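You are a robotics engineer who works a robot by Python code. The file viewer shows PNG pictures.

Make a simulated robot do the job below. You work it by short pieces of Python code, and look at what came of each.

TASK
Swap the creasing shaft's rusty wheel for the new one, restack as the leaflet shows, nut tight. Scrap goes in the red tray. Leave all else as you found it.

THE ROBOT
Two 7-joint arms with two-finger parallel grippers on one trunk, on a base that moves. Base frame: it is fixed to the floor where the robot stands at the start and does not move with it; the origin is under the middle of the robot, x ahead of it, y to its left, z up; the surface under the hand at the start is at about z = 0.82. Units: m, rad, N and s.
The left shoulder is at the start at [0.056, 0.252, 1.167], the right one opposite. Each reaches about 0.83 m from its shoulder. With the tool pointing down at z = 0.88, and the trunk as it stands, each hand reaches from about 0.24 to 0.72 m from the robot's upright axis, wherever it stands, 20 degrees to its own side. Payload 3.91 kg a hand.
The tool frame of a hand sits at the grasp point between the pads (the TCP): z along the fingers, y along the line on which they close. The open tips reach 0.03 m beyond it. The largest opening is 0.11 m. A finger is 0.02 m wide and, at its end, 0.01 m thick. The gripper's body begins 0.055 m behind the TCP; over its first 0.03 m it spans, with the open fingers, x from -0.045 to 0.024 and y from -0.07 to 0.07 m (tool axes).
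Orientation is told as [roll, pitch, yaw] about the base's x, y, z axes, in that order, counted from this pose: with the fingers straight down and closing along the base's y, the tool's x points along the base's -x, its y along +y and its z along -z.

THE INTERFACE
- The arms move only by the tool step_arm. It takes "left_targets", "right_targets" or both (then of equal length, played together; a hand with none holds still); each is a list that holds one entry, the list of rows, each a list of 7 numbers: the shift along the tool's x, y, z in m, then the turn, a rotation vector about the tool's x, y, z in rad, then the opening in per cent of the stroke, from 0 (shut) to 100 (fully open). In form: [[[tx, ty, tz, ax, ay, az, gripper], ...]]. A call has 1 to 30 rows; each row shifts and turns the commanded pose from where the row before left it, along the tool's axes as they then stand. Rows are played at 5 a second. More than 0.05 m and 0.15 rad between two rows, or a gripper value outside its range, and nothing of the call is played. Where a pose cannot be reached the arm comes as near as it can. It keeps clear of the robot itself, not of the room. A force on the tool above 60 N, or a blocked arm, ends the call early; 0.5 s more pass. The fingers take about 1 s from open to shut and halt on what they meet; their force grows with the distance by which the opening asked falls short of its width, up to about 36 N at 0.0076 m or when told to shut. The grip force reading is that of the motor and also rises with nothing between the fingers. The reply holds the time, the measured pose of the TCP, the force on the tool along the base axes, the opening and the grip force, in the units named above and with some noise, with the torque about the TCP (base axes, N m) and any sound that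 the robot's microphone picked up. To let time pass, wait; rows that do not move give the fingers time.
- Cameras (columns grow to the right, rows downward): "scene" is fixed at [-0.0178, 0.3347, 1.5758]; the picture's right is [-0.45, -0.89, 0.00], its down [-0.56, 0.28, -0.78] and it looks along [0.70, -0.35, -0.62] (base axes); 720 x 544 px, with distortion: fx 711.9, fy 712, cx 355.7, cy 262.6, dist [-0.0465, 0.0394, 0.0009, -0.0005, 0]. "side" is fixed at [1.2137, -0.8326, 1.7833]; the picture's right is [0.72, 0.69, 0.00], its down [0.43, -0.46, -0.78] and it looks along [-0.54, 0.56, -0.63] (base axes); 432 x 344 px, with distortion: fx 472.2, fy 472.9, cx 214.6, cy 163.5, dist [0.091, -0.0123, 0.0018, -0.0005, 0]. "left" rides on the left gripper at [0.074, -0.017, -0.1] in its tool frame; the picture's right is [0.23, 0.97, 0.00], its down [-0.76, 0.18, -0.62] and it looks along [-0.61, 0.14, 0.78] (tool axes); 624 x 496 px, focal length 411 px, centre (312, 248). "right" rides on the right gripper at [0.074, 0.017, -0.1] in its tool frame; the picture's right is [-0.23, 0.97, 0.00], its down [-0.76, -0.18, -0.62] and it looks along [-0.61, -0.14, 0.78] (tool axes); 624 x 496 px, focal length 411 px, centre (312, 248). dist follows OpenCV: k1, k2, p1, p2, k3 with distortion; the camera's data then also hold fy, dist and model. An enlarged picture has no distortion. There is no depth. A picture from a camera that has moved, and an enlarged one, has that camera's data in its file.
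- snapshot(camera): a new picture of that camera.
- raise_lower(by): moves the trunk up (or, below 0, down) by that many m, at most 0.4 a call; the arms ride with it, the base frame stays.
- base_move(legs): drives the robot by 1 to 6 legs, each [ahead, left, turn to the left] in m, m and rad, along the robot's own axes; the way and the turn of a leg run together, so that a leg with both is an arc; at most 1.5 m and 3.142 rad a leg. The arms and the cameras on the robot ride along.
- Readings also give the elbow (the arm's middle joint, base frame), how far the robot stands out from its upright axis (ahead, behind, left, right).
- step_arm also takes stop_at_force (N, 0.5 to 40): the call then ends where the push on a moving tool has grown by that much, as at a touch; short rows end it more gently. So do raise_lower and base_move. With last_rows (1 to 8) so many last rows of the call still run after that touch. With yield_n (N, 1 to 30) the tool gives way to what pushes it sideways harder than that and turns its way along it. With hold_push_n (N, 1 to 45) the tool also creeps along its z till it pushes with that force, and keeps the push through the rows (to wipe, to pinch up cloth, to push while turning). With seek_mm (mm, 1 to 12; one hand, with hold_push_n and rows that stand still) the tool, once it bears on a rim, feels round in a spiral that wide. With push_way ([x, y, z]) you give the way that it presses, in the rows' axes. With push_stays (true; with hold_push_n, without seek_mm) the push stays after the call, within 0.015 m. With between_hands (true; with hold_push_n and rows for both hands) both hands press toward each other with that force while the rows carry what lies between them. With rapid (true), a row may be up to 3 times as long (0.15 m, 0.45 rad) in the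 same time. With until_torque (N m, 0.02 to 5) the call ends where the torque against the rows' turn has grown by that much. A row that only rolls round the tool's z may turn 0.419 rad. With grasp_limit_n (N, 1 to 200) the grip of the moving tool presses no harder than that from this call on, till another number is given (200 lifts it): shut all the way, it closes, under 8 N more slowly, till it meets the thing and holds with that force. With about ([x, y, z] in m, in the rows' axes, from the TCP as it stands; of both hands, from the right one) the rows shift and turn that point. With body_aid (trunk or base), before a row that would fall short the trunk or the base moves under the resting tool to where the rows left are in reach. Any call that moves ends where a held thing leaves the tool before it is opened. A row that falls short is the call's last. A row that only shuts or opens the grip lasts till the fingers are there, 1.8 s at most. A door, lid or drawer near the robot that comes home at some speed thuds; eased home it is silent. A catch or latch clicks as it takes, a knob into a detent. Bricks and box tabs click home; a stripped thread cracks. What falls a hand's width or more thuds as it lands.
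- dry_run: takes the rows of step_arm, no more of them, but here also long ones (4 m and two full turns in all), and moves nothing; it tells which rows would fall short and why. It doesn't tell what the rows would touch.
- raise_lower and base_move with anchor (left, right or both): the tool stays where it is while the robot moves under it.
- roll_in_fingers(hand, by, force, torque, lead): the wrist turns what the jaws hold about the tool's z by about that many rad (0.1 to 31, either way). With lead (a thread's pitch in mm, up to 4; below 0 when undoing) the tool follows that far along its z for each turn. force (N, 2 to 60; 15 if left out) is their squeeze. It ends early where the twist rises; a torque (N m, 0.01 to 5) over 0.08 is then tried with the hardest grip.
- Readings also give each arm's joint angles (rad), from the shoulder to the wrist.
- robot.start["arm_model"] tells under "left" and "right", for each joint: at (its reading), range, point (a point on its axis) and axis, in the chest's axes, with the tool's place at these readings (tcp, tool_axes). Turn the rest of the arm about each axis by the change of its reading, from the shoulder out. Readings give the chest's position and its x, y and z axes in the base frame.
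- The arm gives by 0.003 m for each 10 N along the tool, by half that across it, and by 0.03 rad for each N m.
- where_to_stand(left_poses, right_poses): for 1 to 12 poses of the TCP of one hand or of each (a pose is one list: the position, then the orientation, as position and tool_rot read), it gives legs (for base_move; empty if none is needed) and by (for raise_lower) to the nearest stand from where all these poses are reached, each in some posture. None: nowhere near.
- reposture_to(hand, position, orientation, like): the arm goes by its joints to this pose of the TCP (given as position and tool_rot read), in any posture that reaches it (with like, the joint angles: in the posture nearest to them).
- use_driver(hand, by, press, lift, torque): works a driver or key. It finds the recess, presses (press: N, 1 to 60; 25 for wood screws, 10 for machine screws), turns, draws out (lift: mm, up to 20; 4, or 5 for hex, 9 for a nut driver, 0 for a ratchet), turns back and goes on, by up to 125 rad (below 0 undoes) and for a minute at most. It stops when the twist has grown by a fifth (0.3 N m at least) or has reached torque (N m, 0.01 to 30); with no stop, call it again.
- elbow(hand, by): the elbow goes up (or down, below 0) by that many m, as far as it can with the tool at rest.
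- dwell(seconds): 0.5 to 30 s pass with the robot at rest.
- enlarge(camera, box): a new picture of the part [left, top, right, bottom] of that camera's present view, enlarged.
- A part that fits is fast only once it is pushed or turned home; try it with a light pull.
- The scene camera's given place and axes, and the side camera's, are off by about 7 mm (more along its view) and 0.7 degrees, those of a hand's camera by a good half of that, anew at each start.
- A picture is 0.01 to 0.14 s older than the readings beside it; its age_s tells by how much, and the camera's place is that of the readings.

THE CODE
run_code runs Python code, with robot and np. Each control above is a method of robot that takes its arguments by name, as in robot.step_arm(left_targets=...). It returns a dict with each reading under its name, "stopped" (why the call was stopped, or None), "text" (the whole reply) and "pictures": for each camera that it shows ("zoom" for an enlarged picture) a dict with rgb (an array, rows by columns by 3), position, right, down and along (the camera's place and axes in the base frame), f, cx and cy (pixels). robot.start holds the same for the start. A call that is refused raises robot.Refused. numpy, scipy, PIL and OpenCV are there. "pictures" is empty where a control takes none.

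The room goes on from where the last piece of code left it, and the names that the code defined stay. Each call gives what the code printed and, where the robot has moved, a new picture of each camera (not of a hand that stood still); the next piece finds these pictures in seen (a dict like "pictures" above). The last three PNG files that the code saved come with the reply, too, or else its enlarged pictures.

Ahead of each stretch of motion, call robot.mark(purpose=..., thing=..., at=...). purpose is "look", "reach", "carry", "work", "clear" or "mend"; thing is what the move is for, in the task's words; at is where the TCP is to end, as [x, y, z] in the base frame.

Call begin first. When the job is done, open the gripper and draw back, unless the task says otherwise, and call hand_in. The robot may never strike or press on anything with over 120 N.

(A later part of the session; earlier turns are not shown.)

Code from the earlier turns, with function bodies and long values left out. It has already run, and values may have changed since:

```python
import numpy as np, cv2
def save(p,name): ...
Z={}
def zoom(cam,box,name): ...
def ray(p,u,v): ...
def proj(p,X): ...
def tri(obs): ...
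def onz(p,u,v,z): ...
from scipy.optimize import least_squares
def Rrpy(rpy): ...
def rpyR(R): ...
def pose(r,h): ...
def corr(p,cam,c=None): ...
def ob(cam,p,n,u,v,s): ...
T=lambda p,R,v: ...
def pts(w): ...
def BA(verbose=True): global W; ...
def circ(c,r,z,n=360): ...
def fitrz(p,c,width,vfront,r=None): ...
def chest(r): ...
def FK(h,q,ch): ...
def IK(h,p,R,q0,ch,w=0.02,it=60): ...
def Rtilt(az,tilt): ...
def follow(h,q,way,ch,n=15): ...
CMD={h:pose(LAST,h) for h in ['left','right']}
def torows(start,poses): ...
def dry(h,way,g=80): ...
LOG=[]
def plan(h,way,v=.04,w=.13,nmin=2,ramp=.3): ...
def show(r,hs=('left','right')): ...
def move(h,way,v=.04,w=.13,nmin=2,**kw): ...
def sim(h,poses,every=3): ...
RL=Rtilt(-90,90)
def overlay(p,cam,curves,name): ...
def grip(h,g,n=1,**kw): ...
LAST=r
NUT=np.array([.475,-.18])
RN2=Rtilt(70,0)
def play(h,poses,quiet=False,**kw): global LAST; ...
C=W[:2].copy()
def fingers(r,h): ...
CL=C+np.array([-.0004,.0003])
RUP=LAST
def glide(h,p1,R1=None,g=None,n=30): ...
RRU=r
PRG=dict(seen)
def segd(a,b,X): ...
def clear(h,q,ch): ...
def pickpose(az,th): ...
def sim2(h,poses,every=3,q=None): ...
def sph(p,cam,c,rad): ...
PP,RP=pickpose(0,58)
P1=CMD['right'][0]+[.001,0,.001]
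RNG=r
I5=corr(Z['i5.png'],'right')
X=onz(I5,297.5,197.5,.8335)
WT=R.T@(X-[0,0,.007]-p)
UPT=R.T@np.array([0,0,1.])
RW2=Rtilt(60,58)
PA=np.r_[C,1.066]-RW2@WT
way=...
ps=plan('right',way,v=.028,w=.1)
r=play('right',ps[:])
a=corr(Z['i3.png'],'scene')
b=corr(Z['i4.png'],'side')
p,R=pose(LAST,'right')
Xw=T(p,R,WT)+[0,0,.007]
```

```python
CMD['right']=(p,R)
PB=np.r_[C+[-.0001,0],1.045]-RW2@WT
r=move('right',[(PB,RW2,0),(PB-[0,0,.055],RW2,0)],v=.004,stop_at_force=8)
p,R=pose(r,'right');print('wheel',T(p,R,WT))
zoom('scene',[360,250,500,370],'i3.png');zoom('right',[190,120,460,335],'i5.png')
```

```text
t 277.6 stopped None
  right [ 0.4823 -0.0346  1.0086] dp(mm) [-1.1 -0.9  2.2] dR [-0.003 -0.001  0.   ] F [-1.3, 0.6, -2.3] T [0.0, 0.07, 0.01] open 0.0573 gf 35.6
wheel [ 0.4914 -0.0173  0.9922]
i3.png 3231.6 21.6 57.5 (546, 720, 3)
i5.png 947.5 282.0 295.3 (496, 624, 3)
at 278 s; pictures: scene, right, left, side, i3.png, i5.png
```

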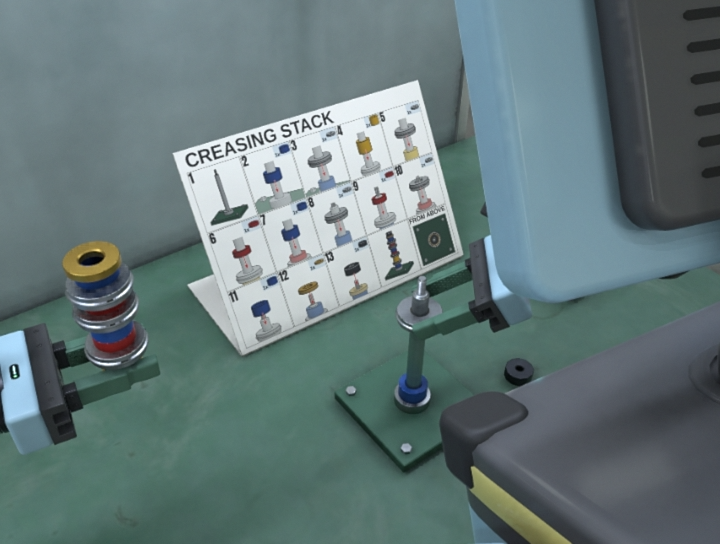

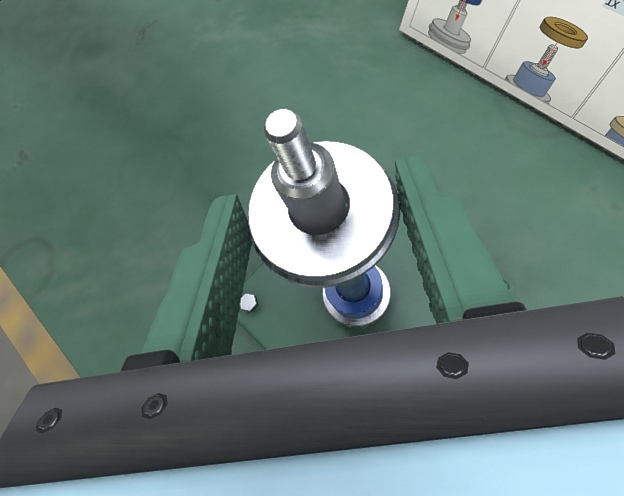

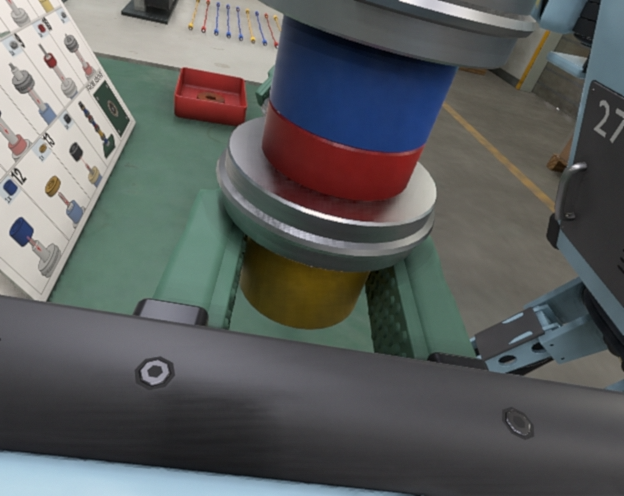

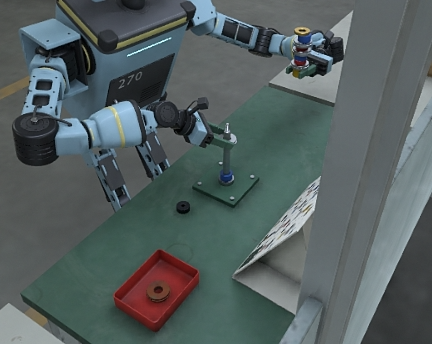

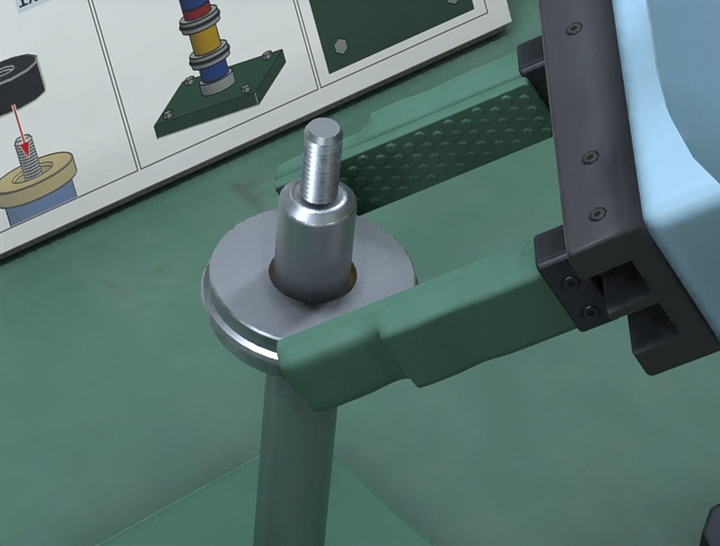

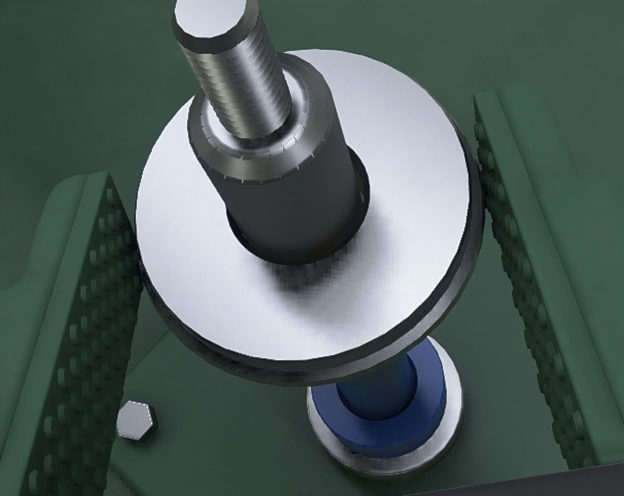

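```python
P0=CMD['right'][0]
r=move('right',[(P0+[0,.0003,-.122],RW2,0)],v=.005,stop_at_force=8)
p,R=pose(r,'right');print('wheel',T(p,R,WT),r['right_joint angles'])
zoom('scene',[360,330,500,436],'i3.png');zoom('side',[186,145,266,209],'i4.png')
```

```text
stopped in row 27 (right hand): the force on the tool changed by as much as was asked; the commanded pose now lies on the row's line, as far along as the tool got
t 283.6 stopped stopped in row 27 (right hand): the force on the tool changed by as much as was asked; the commanded pose now lies on the row's line, as far along as the tool got
  right [ 0.4843 -0.0352  0.8941] dp(mm) [ 0.9 -1.8 -0. ] dR [ 0.004 -0.002  0.001] F [-0.4, 0.8, 0.7] T [0.04, 0.02, 0.01] open 0.0573 gf 35.3
wheel [ 0.4934 -0.0178  0.8778] [1.618, 0.756, -1.663, 2.021, -2.534, 0.442, 0.658]
i3.png 3645.8 -22.2 -345.1 (546, 720, 3)
i4.png 2539.0 154.5 99.1 (343, 432, 3)
at 284 s; pictures: scene, right, side, i3.png, i4.png
```

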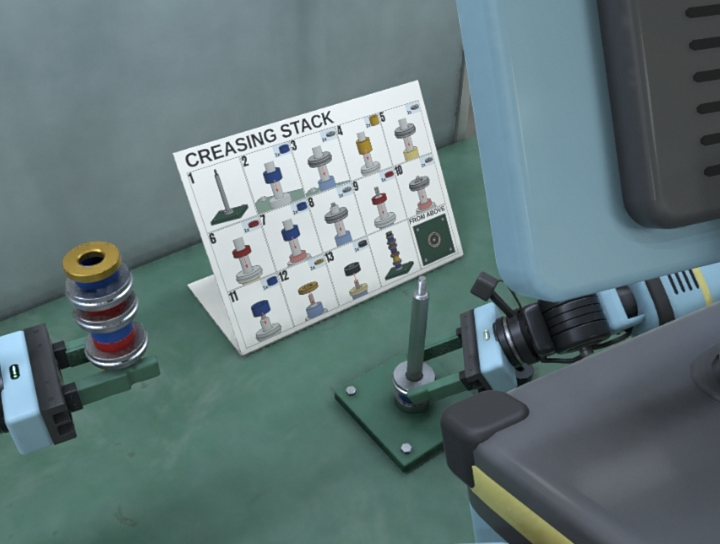

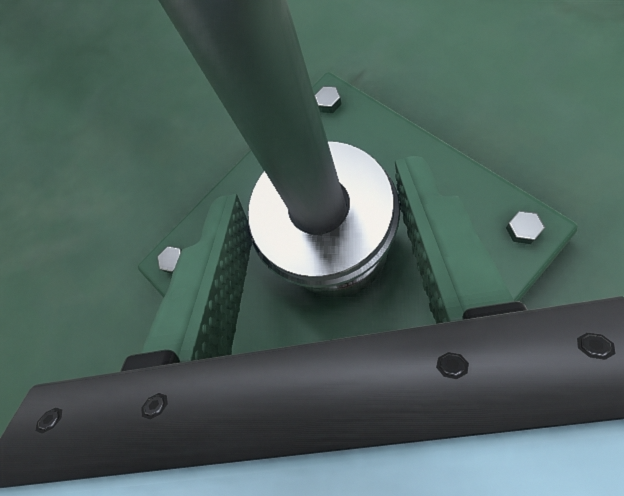

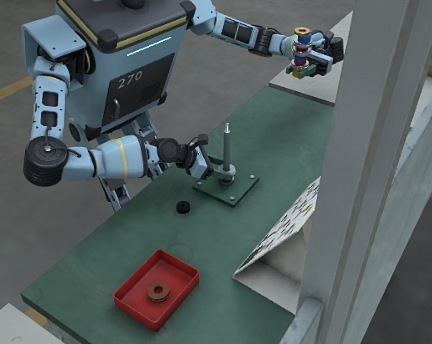

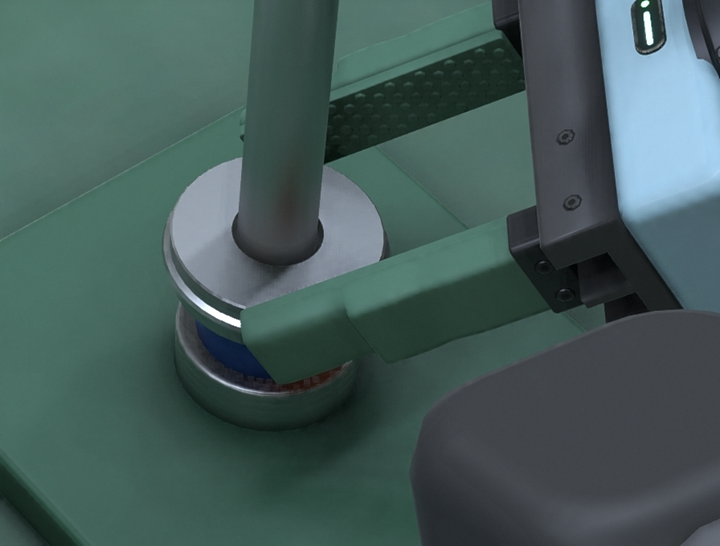

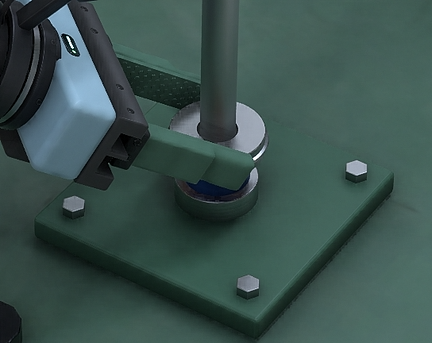

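```python
h60=np.array([.5,np.sqrt(3)/2,0])
P0=CMD['right'][0]
robot.mark(purpose='clear',thing='new wheel',at=[.475,-.18,.895])
play('right',[(P0,RW2,g) for g in(55,66)],quiet=True)
way=[(P0-.06*h60+[0,0,.008],RW2,66),([.462,-.155,.915],Rtilt(65,34),58),(np.r_[NUT,.893],RN2,50)]
ps=plan('right',way,v=.025,w=.12);sim2('right',ps,2)
print(robot.dry_run(right_targets=[torows(CMD['right'],ps)])['text'])
r=play('right',ps);show(r,('left',));print(r['right_joint angles'])
zoom('scene',[360,335,480,425],'i3.png');zoom('scene',[30,230,200,400],'i4.png')
```

```text
0 [ 0.481 -0.037  0.895] q [ 1.61  0.76 -1.66  2.03 -2.54  0.45  0.66] e0.000 elb [ 0.3  -0.46  1.06] clr [0.189 0.124 0.321 0.08  0.042]
2 [ 0.462 -0.062  0.898] q [ 1.6   0.86 -1.66  2.12 -2.55  0.45  0.65] e0.000 elb [ 0.28 -0.48  1.07] clr [0.22  0.156 0.352 0.111 0.074]
4 [ 0.455 -0.107  0.906] q [ 1.77  0.98 -1.82  2.17 -2.38  0.38  0.54] e0.000 elb [ 0.26 -0.51  1.11] clr [0.258 0.194 0.389 0.151 0.115]
6 [ 0.459 -0.141  0.913] q [ 2.14  0.95 -2.11  2.14 -1.89  0.44  0.21] e0.000 elb [ 0.27 -0.51  1.18] clr [0.26  0.196 0.392 0.161 0.135]
8 [ 0.464 -0.161  0.915] q [ 2.26  0.87 -2.16  2.08 -1.63  0.64  0.03] e0.000 elb [ 0.29 -0.49  1.21] clr [0.246 0.181 0.38  0.154 0.139]
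10 [ 0.469 -0.173  0.909] q [ 2.3   0.76 -2.18  2.   -1.52  0.84 -0.03] e0.000 elb [ 0.31 -0.46  1.22] clr [0.221 0.156 0.355 0.138 0.135]
12 [ 0.473 -0.179  0.898] q [ 2.3   0.63 -2.21  1.9  -1.46  1.   -0.05] e0.000 elb [ 0.33 -0.43  1.23] clr [0.187 0.123 0.32  0.116 0.125]
14 [ 0.475 -0.18   0.893] q [ 2.3   0.58 -2.22  1.86 -1.44  1.05 -0.06] e0.000 elb [ 0.34 -0.42  1.23] clr [0.172 0.109 0.305 0.107 0.12 ]
every row is in reach
t 287.7 stopped None
  right [ 0.4762 -0.181   0.8948] dp(mm) [ 1.2 -1.   1.8] dR [-0.005  0.001  0.001] F [0.8, 0.6, -0.5] T [0.0, -0.02, 0.01] open 0.0555 gf 0.1
t 287.7 stopped None
  left [0.4872 0.3205 1.08  ] dp(mm) [ 2.2  0.5 -2. ] dR [-0.003  0.    -0.003] F [-0.6, 0.0, -9.0] T [-0.02, -0.01, 0.0] open 0.0363 gf 36.1
[2.285, 0.604, -2.169, 1.864, -1.457, 1.1, -0.063]
i3.png 4255.2 -25.9 -429.9 (546, 720, 3)
i4.png 2269.8 1132.1 105.1 (546, 720, 3)
at 288 s; pictures: scene, right, side, i3.png, i4.png
```

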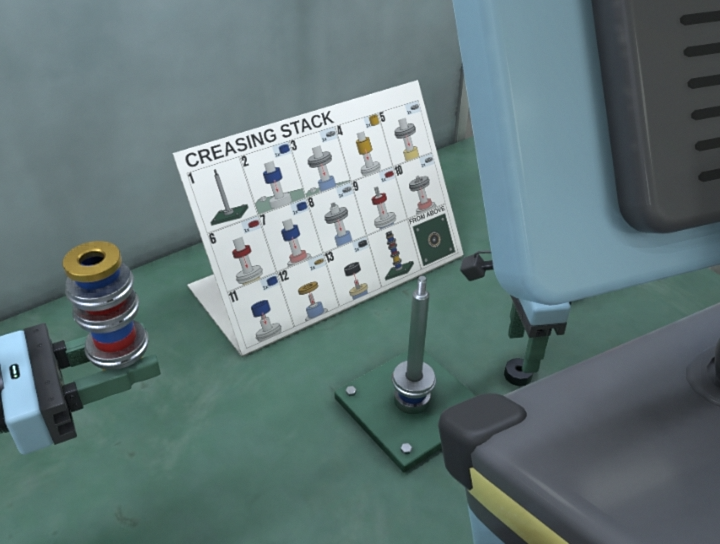

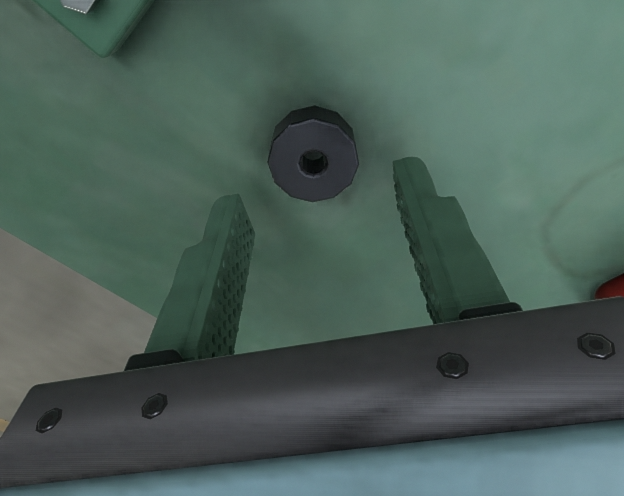

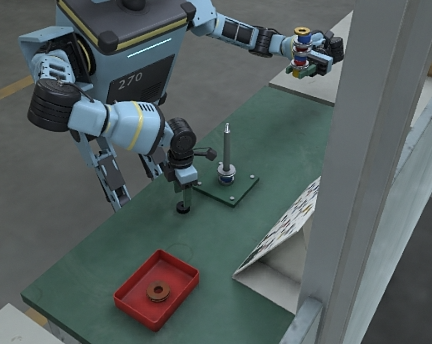

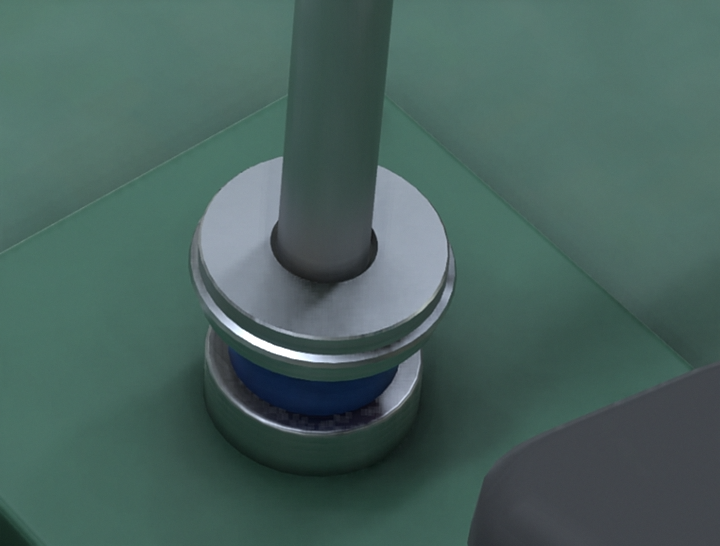

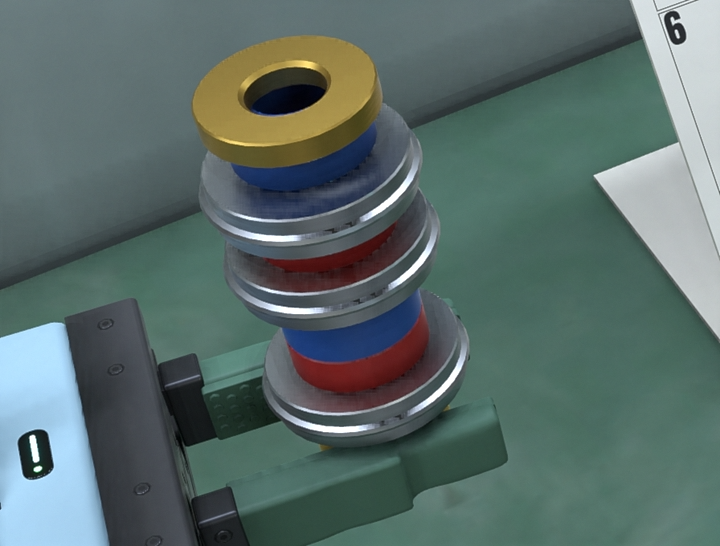

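```python
robot.mark(purpose='carry',thing='stack above the new wheel',at=[float(C[0]),float(C[1]),.90])
ps=glide('left',np.r_[CL+[-.0005,0],1.080])
print(robot.dry_run(left_targets=[torows(CMD['left'],ps)])['text'])
r=play('left',ps);print(r['left_joint angles'],r['chest position']);print(RUP['left_position'],RUP['left_joint angles'])
zoom('scene',[350,130,510,340],'i3.png');zoom('side',[185,55,285,150],'i4.png')
```

```text
every row is in reach
t 294.2 stopped None
  left [ 0.493  -0.0162  1.0768] dp(mm) [ 1.3 -0.2 -3.2] dR [-0.002  0.    -0.004] F [0.5, 0.3, -8.8] T [-0.02, 0.0, -0.04] open 0.0361 gf 35.9
[1.227, 0.463, -0.773, 1.78, 2.019, -0.789, 2.204] [0.0395, -0.0003, 1.1705]
[0.4941, -0.0161, 1.0789] [1.428, 0.592, -1.066, 1.775, 2.358, -0.6, 1.993]
i3.png 1846.0 166.3 345.2 (546, 720, 3)
i4.png 1715.7 142.0 392.0 (343, 432, 3)
at 294 s; pictures: scene, left, side, i3.png, i4.png
```

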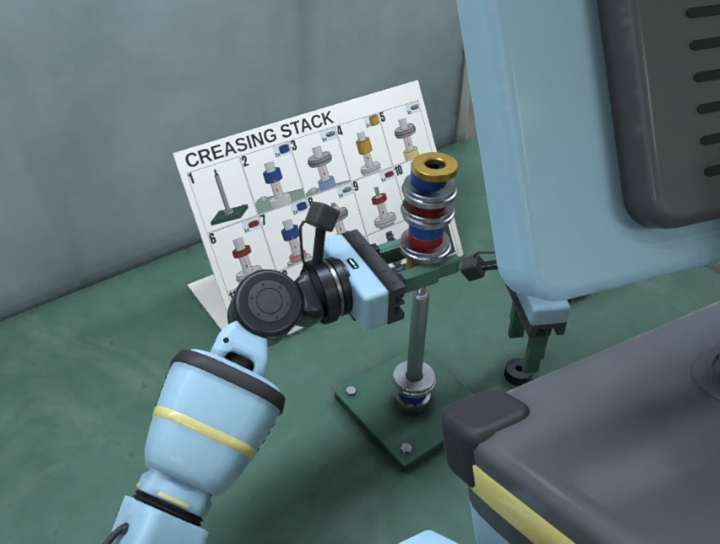

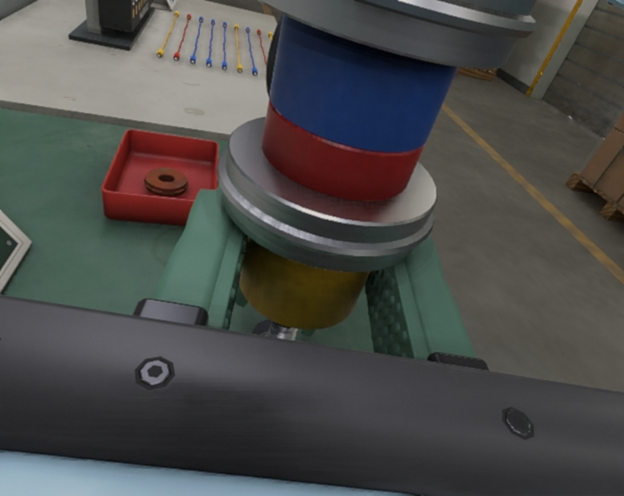

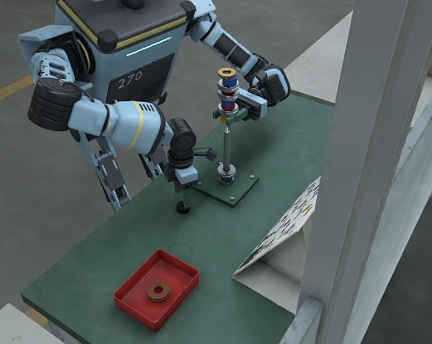

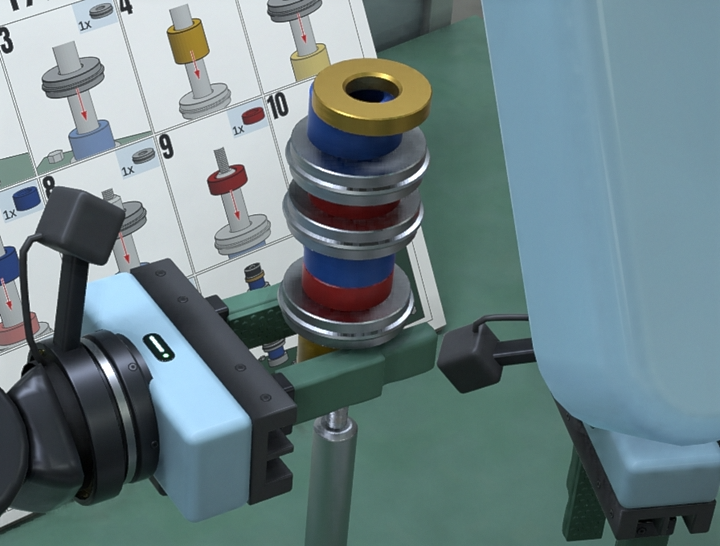

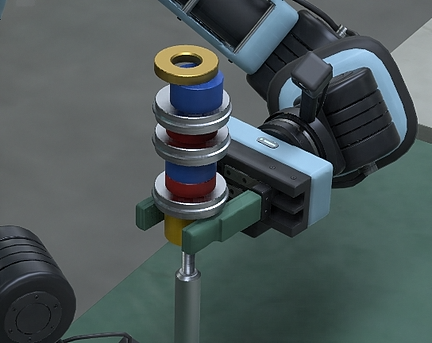

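```python
print(LOG[-1])
zoom('scene',[372,140,492,230],'j1.png');zoom('side',[192,58,264,115],'j2.png');zoom('scene',[372,195,492,285],'j3.png')
```

```text
time: 294.2
left_position: [0.493, -0.0162, 1.0768]
left_tool_rot: [2.973, 1.569, -1.743]
left_ft_force: [0.5, 0.3, -8.8]
left_torque: [-0.02, 0.0, -0.04]
left_opening: 0.0361
left_finger_force: 35.9
left_joint angles: [1.227, 0.463, -0.773, 1.78, 2.019, -0.789, 2.204]
left_elbow: [0.2928, 0.3823, 0.9646]
right_position: [0.4766, -0.181, 0.8945]
right_tool_rot: [0.002, -0.003, -1.915]
right_ft_force: [-0.7, -0.1, 0.5]
right_torque: [-0.02, 0.02, 0.01]
right_opening: 0.0555
right_finger_force: 0.1
right_joint angles: [2.272, 0.599, -2.173, 1.855, -1.463, 1.091, -0.063]
right_elbow: [0.3403, -0.4198, 1.2244]
left joints allow a turn about the tool's z of: [5.236, -1.396]
trunk travel left (down, up): [-0.424, 0.091]
robot x, y, heading: [0.003, -0.0032, 0.001]
stands out: [0.55, 0.28, 0.459, 0.496]
chest position: [0.0395, -0.0003, 1.1705]
chest axes: [[0.9112, 0.0, -0.4119], [0.0, 1.0, 0.0], [0.4119, 0.0, 0.9112]]
j1.png 4255.2 -97.7 738.3 (546, 720, 3)
j2.png 2836.7 135.6 632.3 (343, 432, 3)
j3.png 4261.1 -97.8 408.8 (546, 720, 3)
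at 294 s; pictures: j1.png, j2.png, j3.png
```

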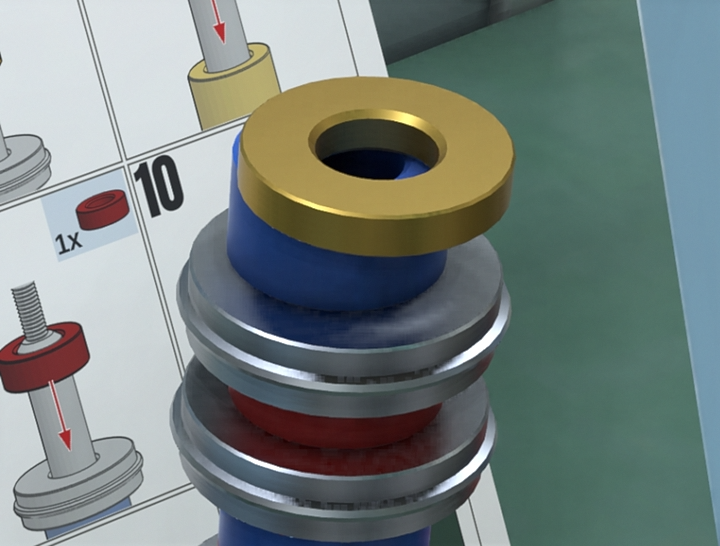

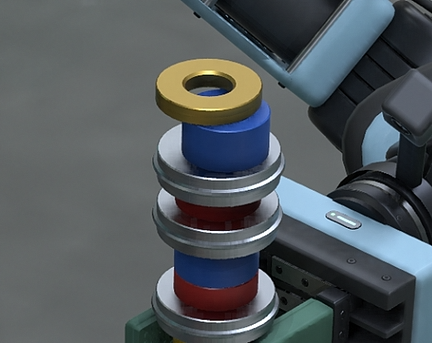

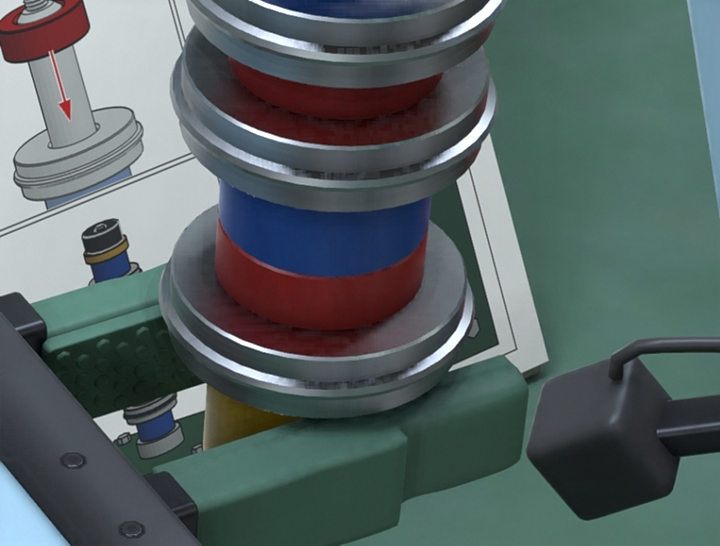

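```python
def fitc(obs,r,z,freez=False):
    # obs: (pic, umin, umax, vfront)
    def f(x):
        out=[]
        for p,u0,u1,v in obs:
            q=proj(p,circ(x[:2],r,x[2] if freez else z));s=p['f']/np.linalg.norm(p['position']-np.r_[x[:2],z])
            if u0 is not None: out.append(((q[:,0].min()+q[:,0].max())/2-(u0+u1)/2)/s)
            if v is not None: out.append((q[:,1].max()-v)/s)
        if not freez: out.append(x[2]-z)
        return np.array(out)*1e3
    s=least_squares(f,[C[0],C[1],z],x_scale=.01);return ((s.x[:2]-C)*1000).round(1),s.x[2].round(4),s.fun.round(1)
J1,J2,J3=corr(Z['j1.png'],'scene'),corr(Z['j2.png'],'side'),corr(Z['j3.png'],'scene')
print('washer',tri([(J1,378,144),(J2,209,83)]),fitc([(J1,240,515,222),(J2,156,263,111)],.0228,1.2035,True))
print('top blue',fitc([(J1,227,446,311),(J2,183,269,175)],.019,1.176,True),fitc([(J1,227,446,311),(J2,183,269,175)],.019,1.176))
print('wheel 4',fitc([(J1,189,503,350),(J2,157,281,185)],.0267,1.176,True),fitc([(J1,189,503,350),(J2,157,281,185)],.0267,1.176))
print('red',fitc([(J1,226,442,448),(J2,176,261,222)],.019,1.150,True))
print('wheel 3',fitc([(J1,181,489,477),(J2,157,279,237)],.0267,1.150,True))
print('blue',fitc([(J3,218,429,276),(J2,174,259,287)],.019,1.116,True))
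print('red',fitc([(J3,215,424,330),(J2,174,258,312)],.019,1.104,True))
print('wheel 2',fitc([(J3,170,465,359),(J2,156,274,323)],.0267,1.104,True))
```

```text
washer (array([ 0.4851, -0.0145,  1.2016]), [0.3, 0.3]) (array([-7.4,  1.9]), np.float64(1.2007), array([-0.4, -0.1, -0.4,  0.1]))
top blue (array([ 4.8, -0. ]), np.float64(1.1733), array([-0.3, -0.1, -0.3,  0.1])) (array([ 4.6, -0.1]), np.float64(1.176), array([ 0.1, -2.3, -0.4, -2.4,  0. ]))
wheel 4 (array([ 1.8, -0.6]), np.float64(1.1721), array([ 0.1,  0. ,  0.1, -0. ])) (array([ 1.5, -0.7]), np.float64(1.176), array([ 0.6, -3.3, -0. , -3.7,  0. ]))
red (array([0.5, 0.9]), np.float64(1.1481), array([-0.1, -0. , -0.1,  0. ]))
wheel 3 (array([ 1.7, -0.4]), np.float64(1.1463), array([ 0.1,  0. ,  0.1, -0. ]))
blue (array([-0.1,  1. ]), np.float64(1.1147), array([-0.3, -0.1, -0.3,  0. ]))
red (array([0.3, 0.6]), np.float64(1.1022), array([-0.2, -0.1, -0.2,  0. ]))
wheel 2 (array([0.3, 0.5]), np.float64(1.1015), array([ 0.2,  0. ,  0.2, -0. ]))
at 294 s; pictures: none, as the robot has not moved
```

```python
P0=CMD['left'][0]
r=move('left',[(P0+[.0003,0,-.107],RL,0)],v=.0036,stop_at_force=5)
zoom('scene',[368,215,488,305],'j1.png');zoom('side',[192,92,264,149],'j2.png')
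```

```text
t 301.4 stopped None
  left [ 0.4935 -0.0171  0.9709] dp(mm) [ 1.5 -1.1 -2.1] dR [-0.002  0.001  0.   ] F [0.7, -2.5, -8.7] T [-0.01, 0.0, 0.03] open 0.0361 gf 36.1
j1.png 4261.1 -73.5 288.8 (546, 720, 3)
j2.png 2836.7 135.6 429.2 (343, 432, 3)
at 301 s; pictures: scene, left, side, j1.png, j2.png
```

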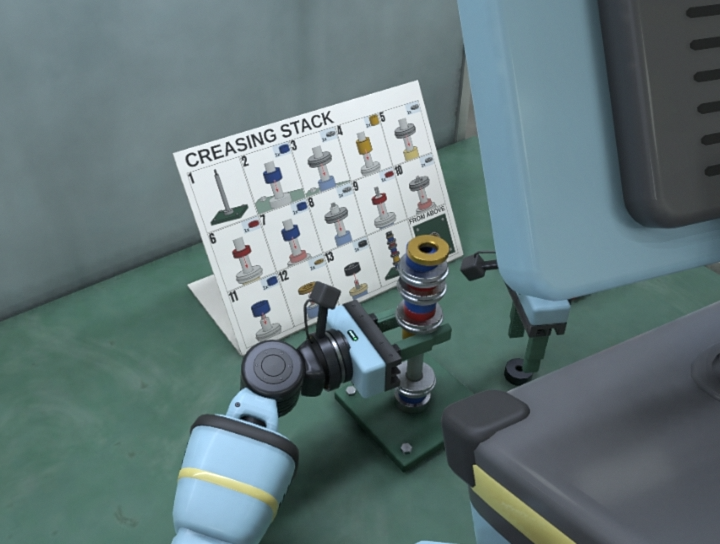

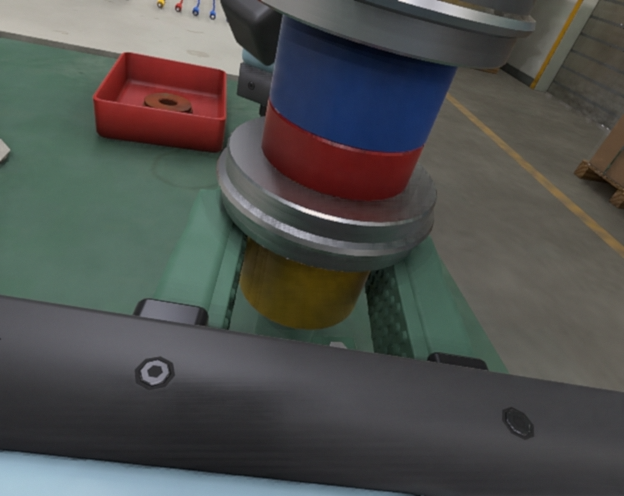

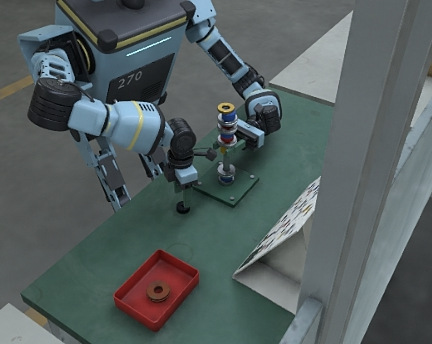

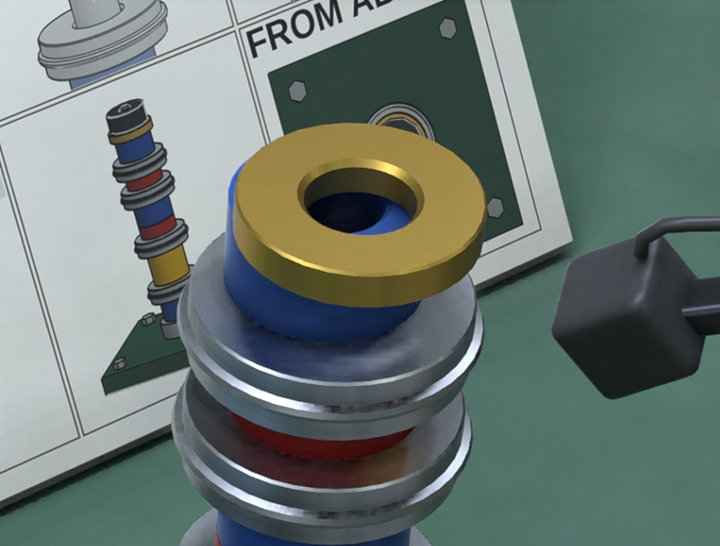

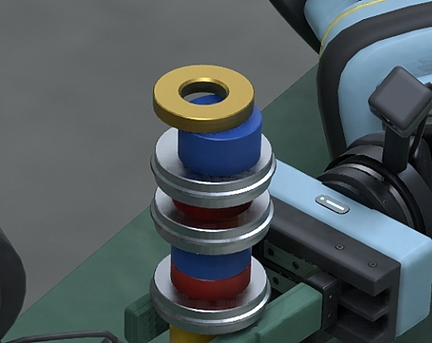

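```python
J1,J2=corr(Z['j1.png'],'scene'),corr(Z['j2.png'],'side')
print('washer',tri([(J1,362,196),(J2,203.5,90.5)]),fitc([(J1,235,488,274),(J2,153,255,119)],.0228,1.0975,True))
print('top blue',fitc([(J1,224,427,341),(J2,178,262,178)],.019,1.07,True))
print('wheel 4',fitc([(J1,185,475,383),(J2,155,273,188)],.0267,1.07,True))
print('wheel 3',fitc([(J1,181,465,488),(J2,155,270,235)],.0267,1.044,True))
RM=Rtilt(82,0)
robot.mark(purpose='mend',thing='brass washer and top blue spacer',at=[.489,-.0155,1.11])
CMD['right']=pose(LAST,'right')
way=[([.476,-.18,1.0],Rtilt(72,0),58),([.48,-.14,1.125],Rtilt(77,0),66),([.486,-.05,1.158],RM,70),([.4885,-.0158,1.15],RM,70)]
ps=plan('right',way,v=.022,w=.1);sim('right',ps,2)
print(robot.dry_run(right_targets=[torows(CMD['right'],ps+[(np.array([.489,-.0158,1.105]),RM,70)])])['text'])
```

```text
washer (array([ 0.4851, -0.0153,  1.0962]), [0.2, 0.2]) (array([-7. ,  0.8]), np.float64(1.096), array([-0.2, -0.1, -0.2,  0. ]))
top blue (array([ 4.8, -0.8]), np.float64(1.0681), array([-0.3, -0.1, -0.3,  0.1]))
wheel 4 (array([ 1.8, -0.7]), np.float64(1.0666), array([ 0.2,  0.1,  0.2, -0. ]))
wheel 3 (array([ 1.7, -1. ]), np.float64(1.041), array([ 0.2,  0.1,  0.2, -0. ]))
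0 [ 0.477 -0.181  0.898] q [ 2.28  0.6  -2.17  1.86 -1.46  1.1  -0.07] e0.000 elb [ 0.34 -0.42  1.23] wr [ 0.48 -0.18  1.09] tipz 0.868 tip-shaft 0.151
2 [ 0.476 -0.181  0.927] q [ 2.33  0.62 -2.15  1.88 -1.41  1.14 -0.09] e0.000 elb [ 0.33 -0.42  1.24] wr [ 0.48 -0.18  1.12] tipz 0.897 tip-shaft 0.151
4 [ 0.476 -0.181  0.971] q [ 2.41  0.63 -2.11  1.89 -1.33  1.21 -0.13] e0.000 elb [ 0.32 -0.43  1.26] wr [ 0.48 -0.18  1.16] tipz 0.941 tip-shaft 0.151
6 [ 0.476 -0.179  1.015] q [ 2.48  0.64 -2.07  1.88 -1.25  1.29 -0.17] e0.000 elb [ 0.31 -0.43  1.28] wr [ 0.48 -0.18  1.21] tipz 0.985 tip-shaft 0.150
8 [ 0.477 -0.171  1.058] q [ 2.54  0.62 -2.02  1.84 -1.17  1.36 -0.21] e0.000 elb [ 0.31 -0.42  1.3 ] wr [ 0.48 -0.17  1.25] tipz 1.028 tip-shaft 0.144
10 [ 0.478 -0.156  1.099] q [ 2.59  0.58 -1.97  1.78 -1.1   1.44 -0.25] e0.000 elb [ 0.31 -0.41  1.32] wr [ 0.48 -0.16  1.29] tipz 1.069 tip-shaft 0.131
12 [ 0.481 -0.13   1.133] q [ 2.62  0.5  -1.92  1.7  -1.04  1.49 -0.28] e0.000 elb [ 0.31 -0.39  1.33] wr [ 0.48 -0.13  1.32] tipz 1.103 tip-shaft 0.109
14 [ 0.483 -0.09   1.151] q [ 2.62  0.39 -1.88  1.6  -1.    1.52 -0.31] e0.000 elb [ 0.32 -0.35  1.34] wr [ 0.48 -0.09  1.34] tipz 1.121 tip-shaft 0.079
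16 [ 0.486 -0.047  1.158] q [ 2.61  0.27 -1.86  1.5  -0.98  1.53 -0.31] e0.000 elb [ 0.33 -0.31  1.34] wr [ 0.49 -0.05  1.35] tipz 1.128 tip-shaft 0.051
18 [ 0.488 -0.019  1.151] q [ 2.59  0.19 -1.86  1.44 -0.97  1.52 -0.29] e0.000 elb [ 0.34 -0.29  1.34] wr [ 0.49 -0.02  1.34] tipz 1.121 tip-shaft 0.045
19 [ 0.488 -0.016  1.15 ] q [ 2.59  0.19 -1.86  1.43 -0.97  1.51 -0.29] e0.000 elb [ 0.34 -0.29  1.34] wr [ 0.49 -0.02  1.34] tipz 1.120 tip-shaft 0.045
every row is in reach
at 301 s; pictures: scene, side
```

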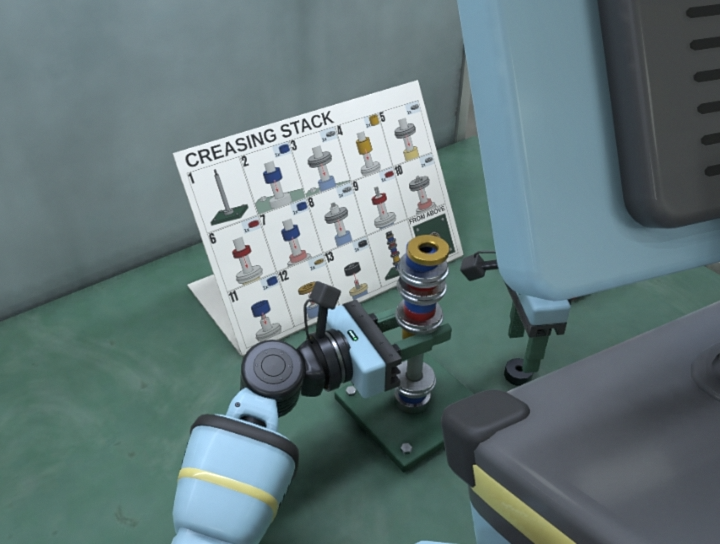

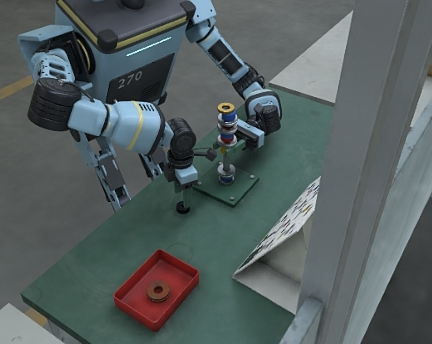

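```python
r=play('right',ps);show(r,('left',));print(r['right_joint angles'])
zoom('scene',[368,205,488,295],'j1.png');zoom('right',[190,80,460,295],'j3.png')
```

```text
t 305.7 stopped None
  right [ 0.4874 -0.0173  1.1489] dp(mm) [-1.1 -1.5 -1.1] dR [ 0.003 -0.003 -0.008] F [-0.4, 0.1, 0.2] T [0.04, 0.0, 0.02] open 0.0766 gf 0.1
t 305.7 stopped None
  left [ 0.4935 -0.0171  0.9705] dp(mm) [ 1.5 -1.1 -2.5] dR [-0.001  0.    -0.002] F [1.4, -1.7, -10.1] T [0.01, 0.02, 0.01] open 0.0361 gf 36.2
[2.583, 0.195, -1.845, 1.443, -0.983, 1.517, -0.274]
j1.png 4258.1 -73.5 349.0 (546, 720, 3)
j3.png 947.5 282.0 387.6 (496, 624, 3)
at 306 s; pictures: scene, right, left, side, j1.png, j3.png
```

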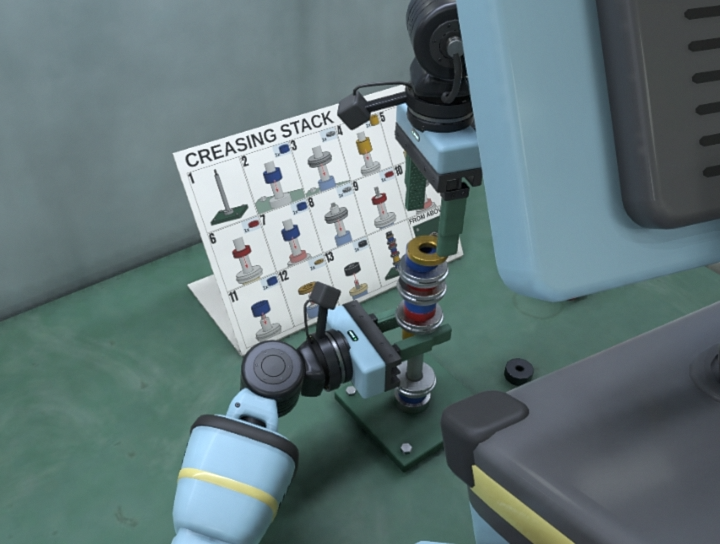

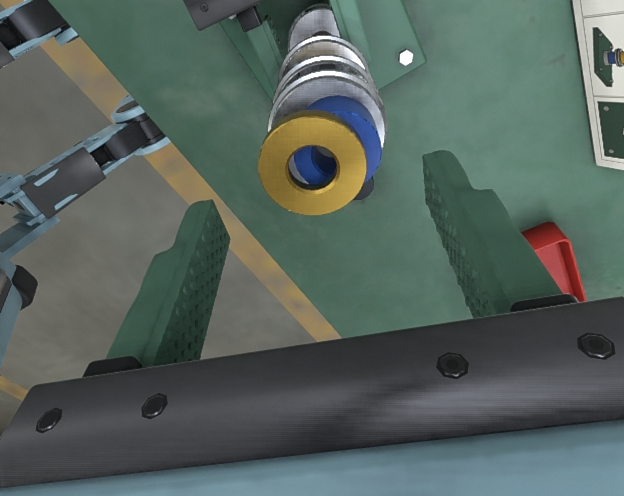

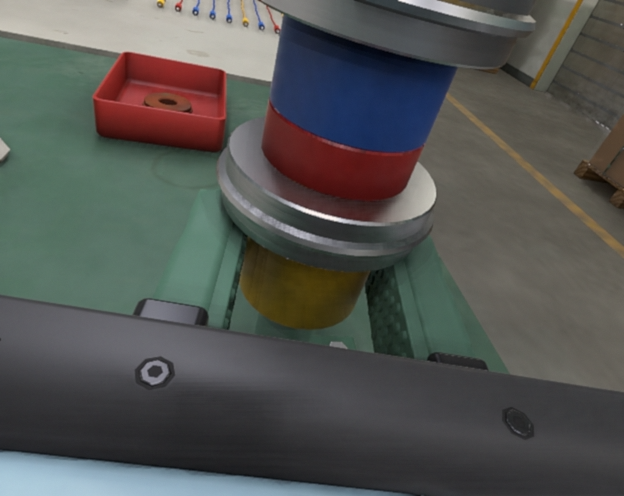

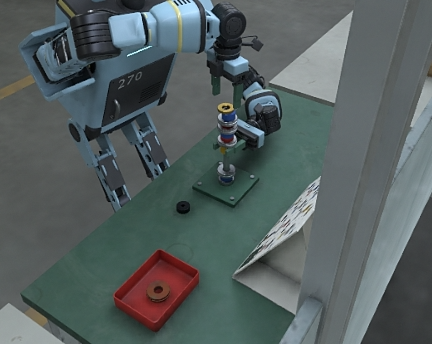

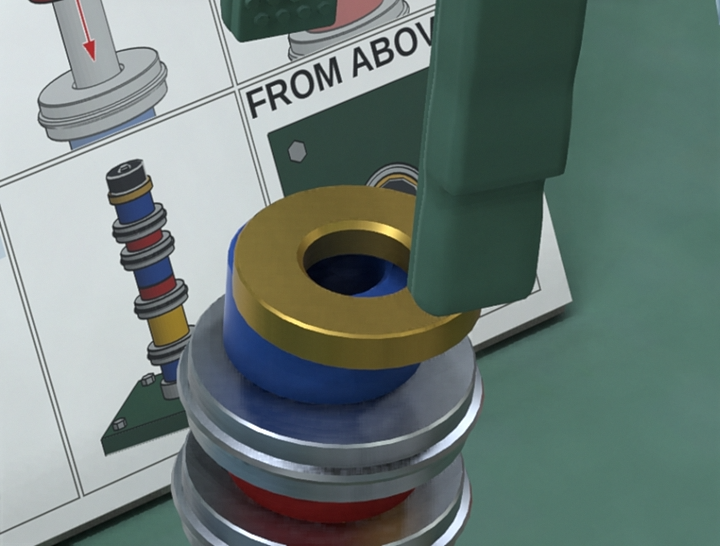

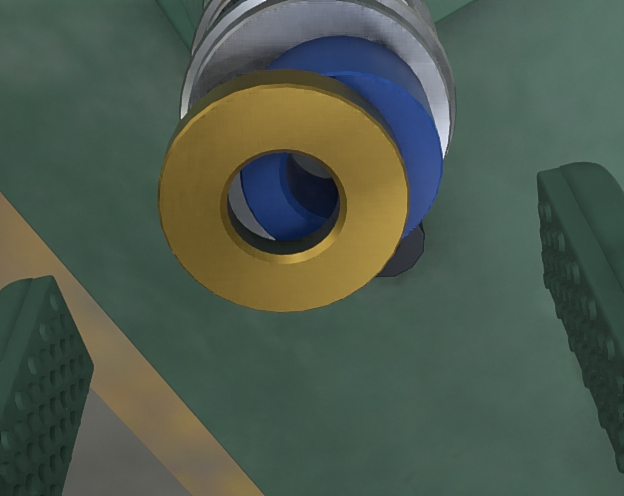

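```python
CMD['right']=pose(LAST,'right')
PM=np.array([.4898,-.0158,1.108])
r=move('right',[([.4895,-.0158,1.135],RM,68),(PM,RM,64)],v=.008,stop_at_force=3)
assert not r['stopped']
e=PM-pose(r,'right')[0];e[2]=0;PMc=PM+e
rows=[(PMc,RM,g) for g in(61,61,58,58,55,55,52,52,49,49,46,46,43,43,38,38,38,38)]
r=play('right',rows,grasp_limit_n=12);show(r,('left',))
zoom('scene',[368,205,488,295],'j1.png');zoom('right',[190,80,460,295],'j3.png');zoom('side',[192,92,264,149],'j2.png')
```

```text
t 308.4 stopped None
  right [ 0.4896 -0.0129  1.11  ] dp(mm) [-0.2  2.9  2. ] dR [-0.004  0.007  0.003] F [0.4, 0.4, 0.6] T [-0.02, -0.02, 0.0] open 0.0707 gf 0.1
t 312.9 stopped None
  right [ 0.4914 -0.0174  1.1091] dp(mm) [1.4 1.3 1.1] dR [-0.003  0.002  0.003] F [0.7, 0.0, 1.2] T [-0.05, -0.01, 0.01] open 0.0443 gf 10.2
t 312.9 stopped None
  left [ 0.4935 -0.0171  0.9705] dp(mm) [ 1.5 -1.1 -2.5] dR [-0.002  0.001 -0.001] F [2.8, -0.9, -10.7] T [0.01, 0.01, -0.03] open 0.0361 gf 36.2
j1.png 4258.1 -73.5 349.0 (546, 720, 3)
j3.png 947.5 282.0 387.6 (496, 624, 3)
j2.png 2836.7 135.6 429.2 (343, 432, 3)
at 313 s; pictures: scene, right, left, side, j1.png, j3.png, j2.png
```

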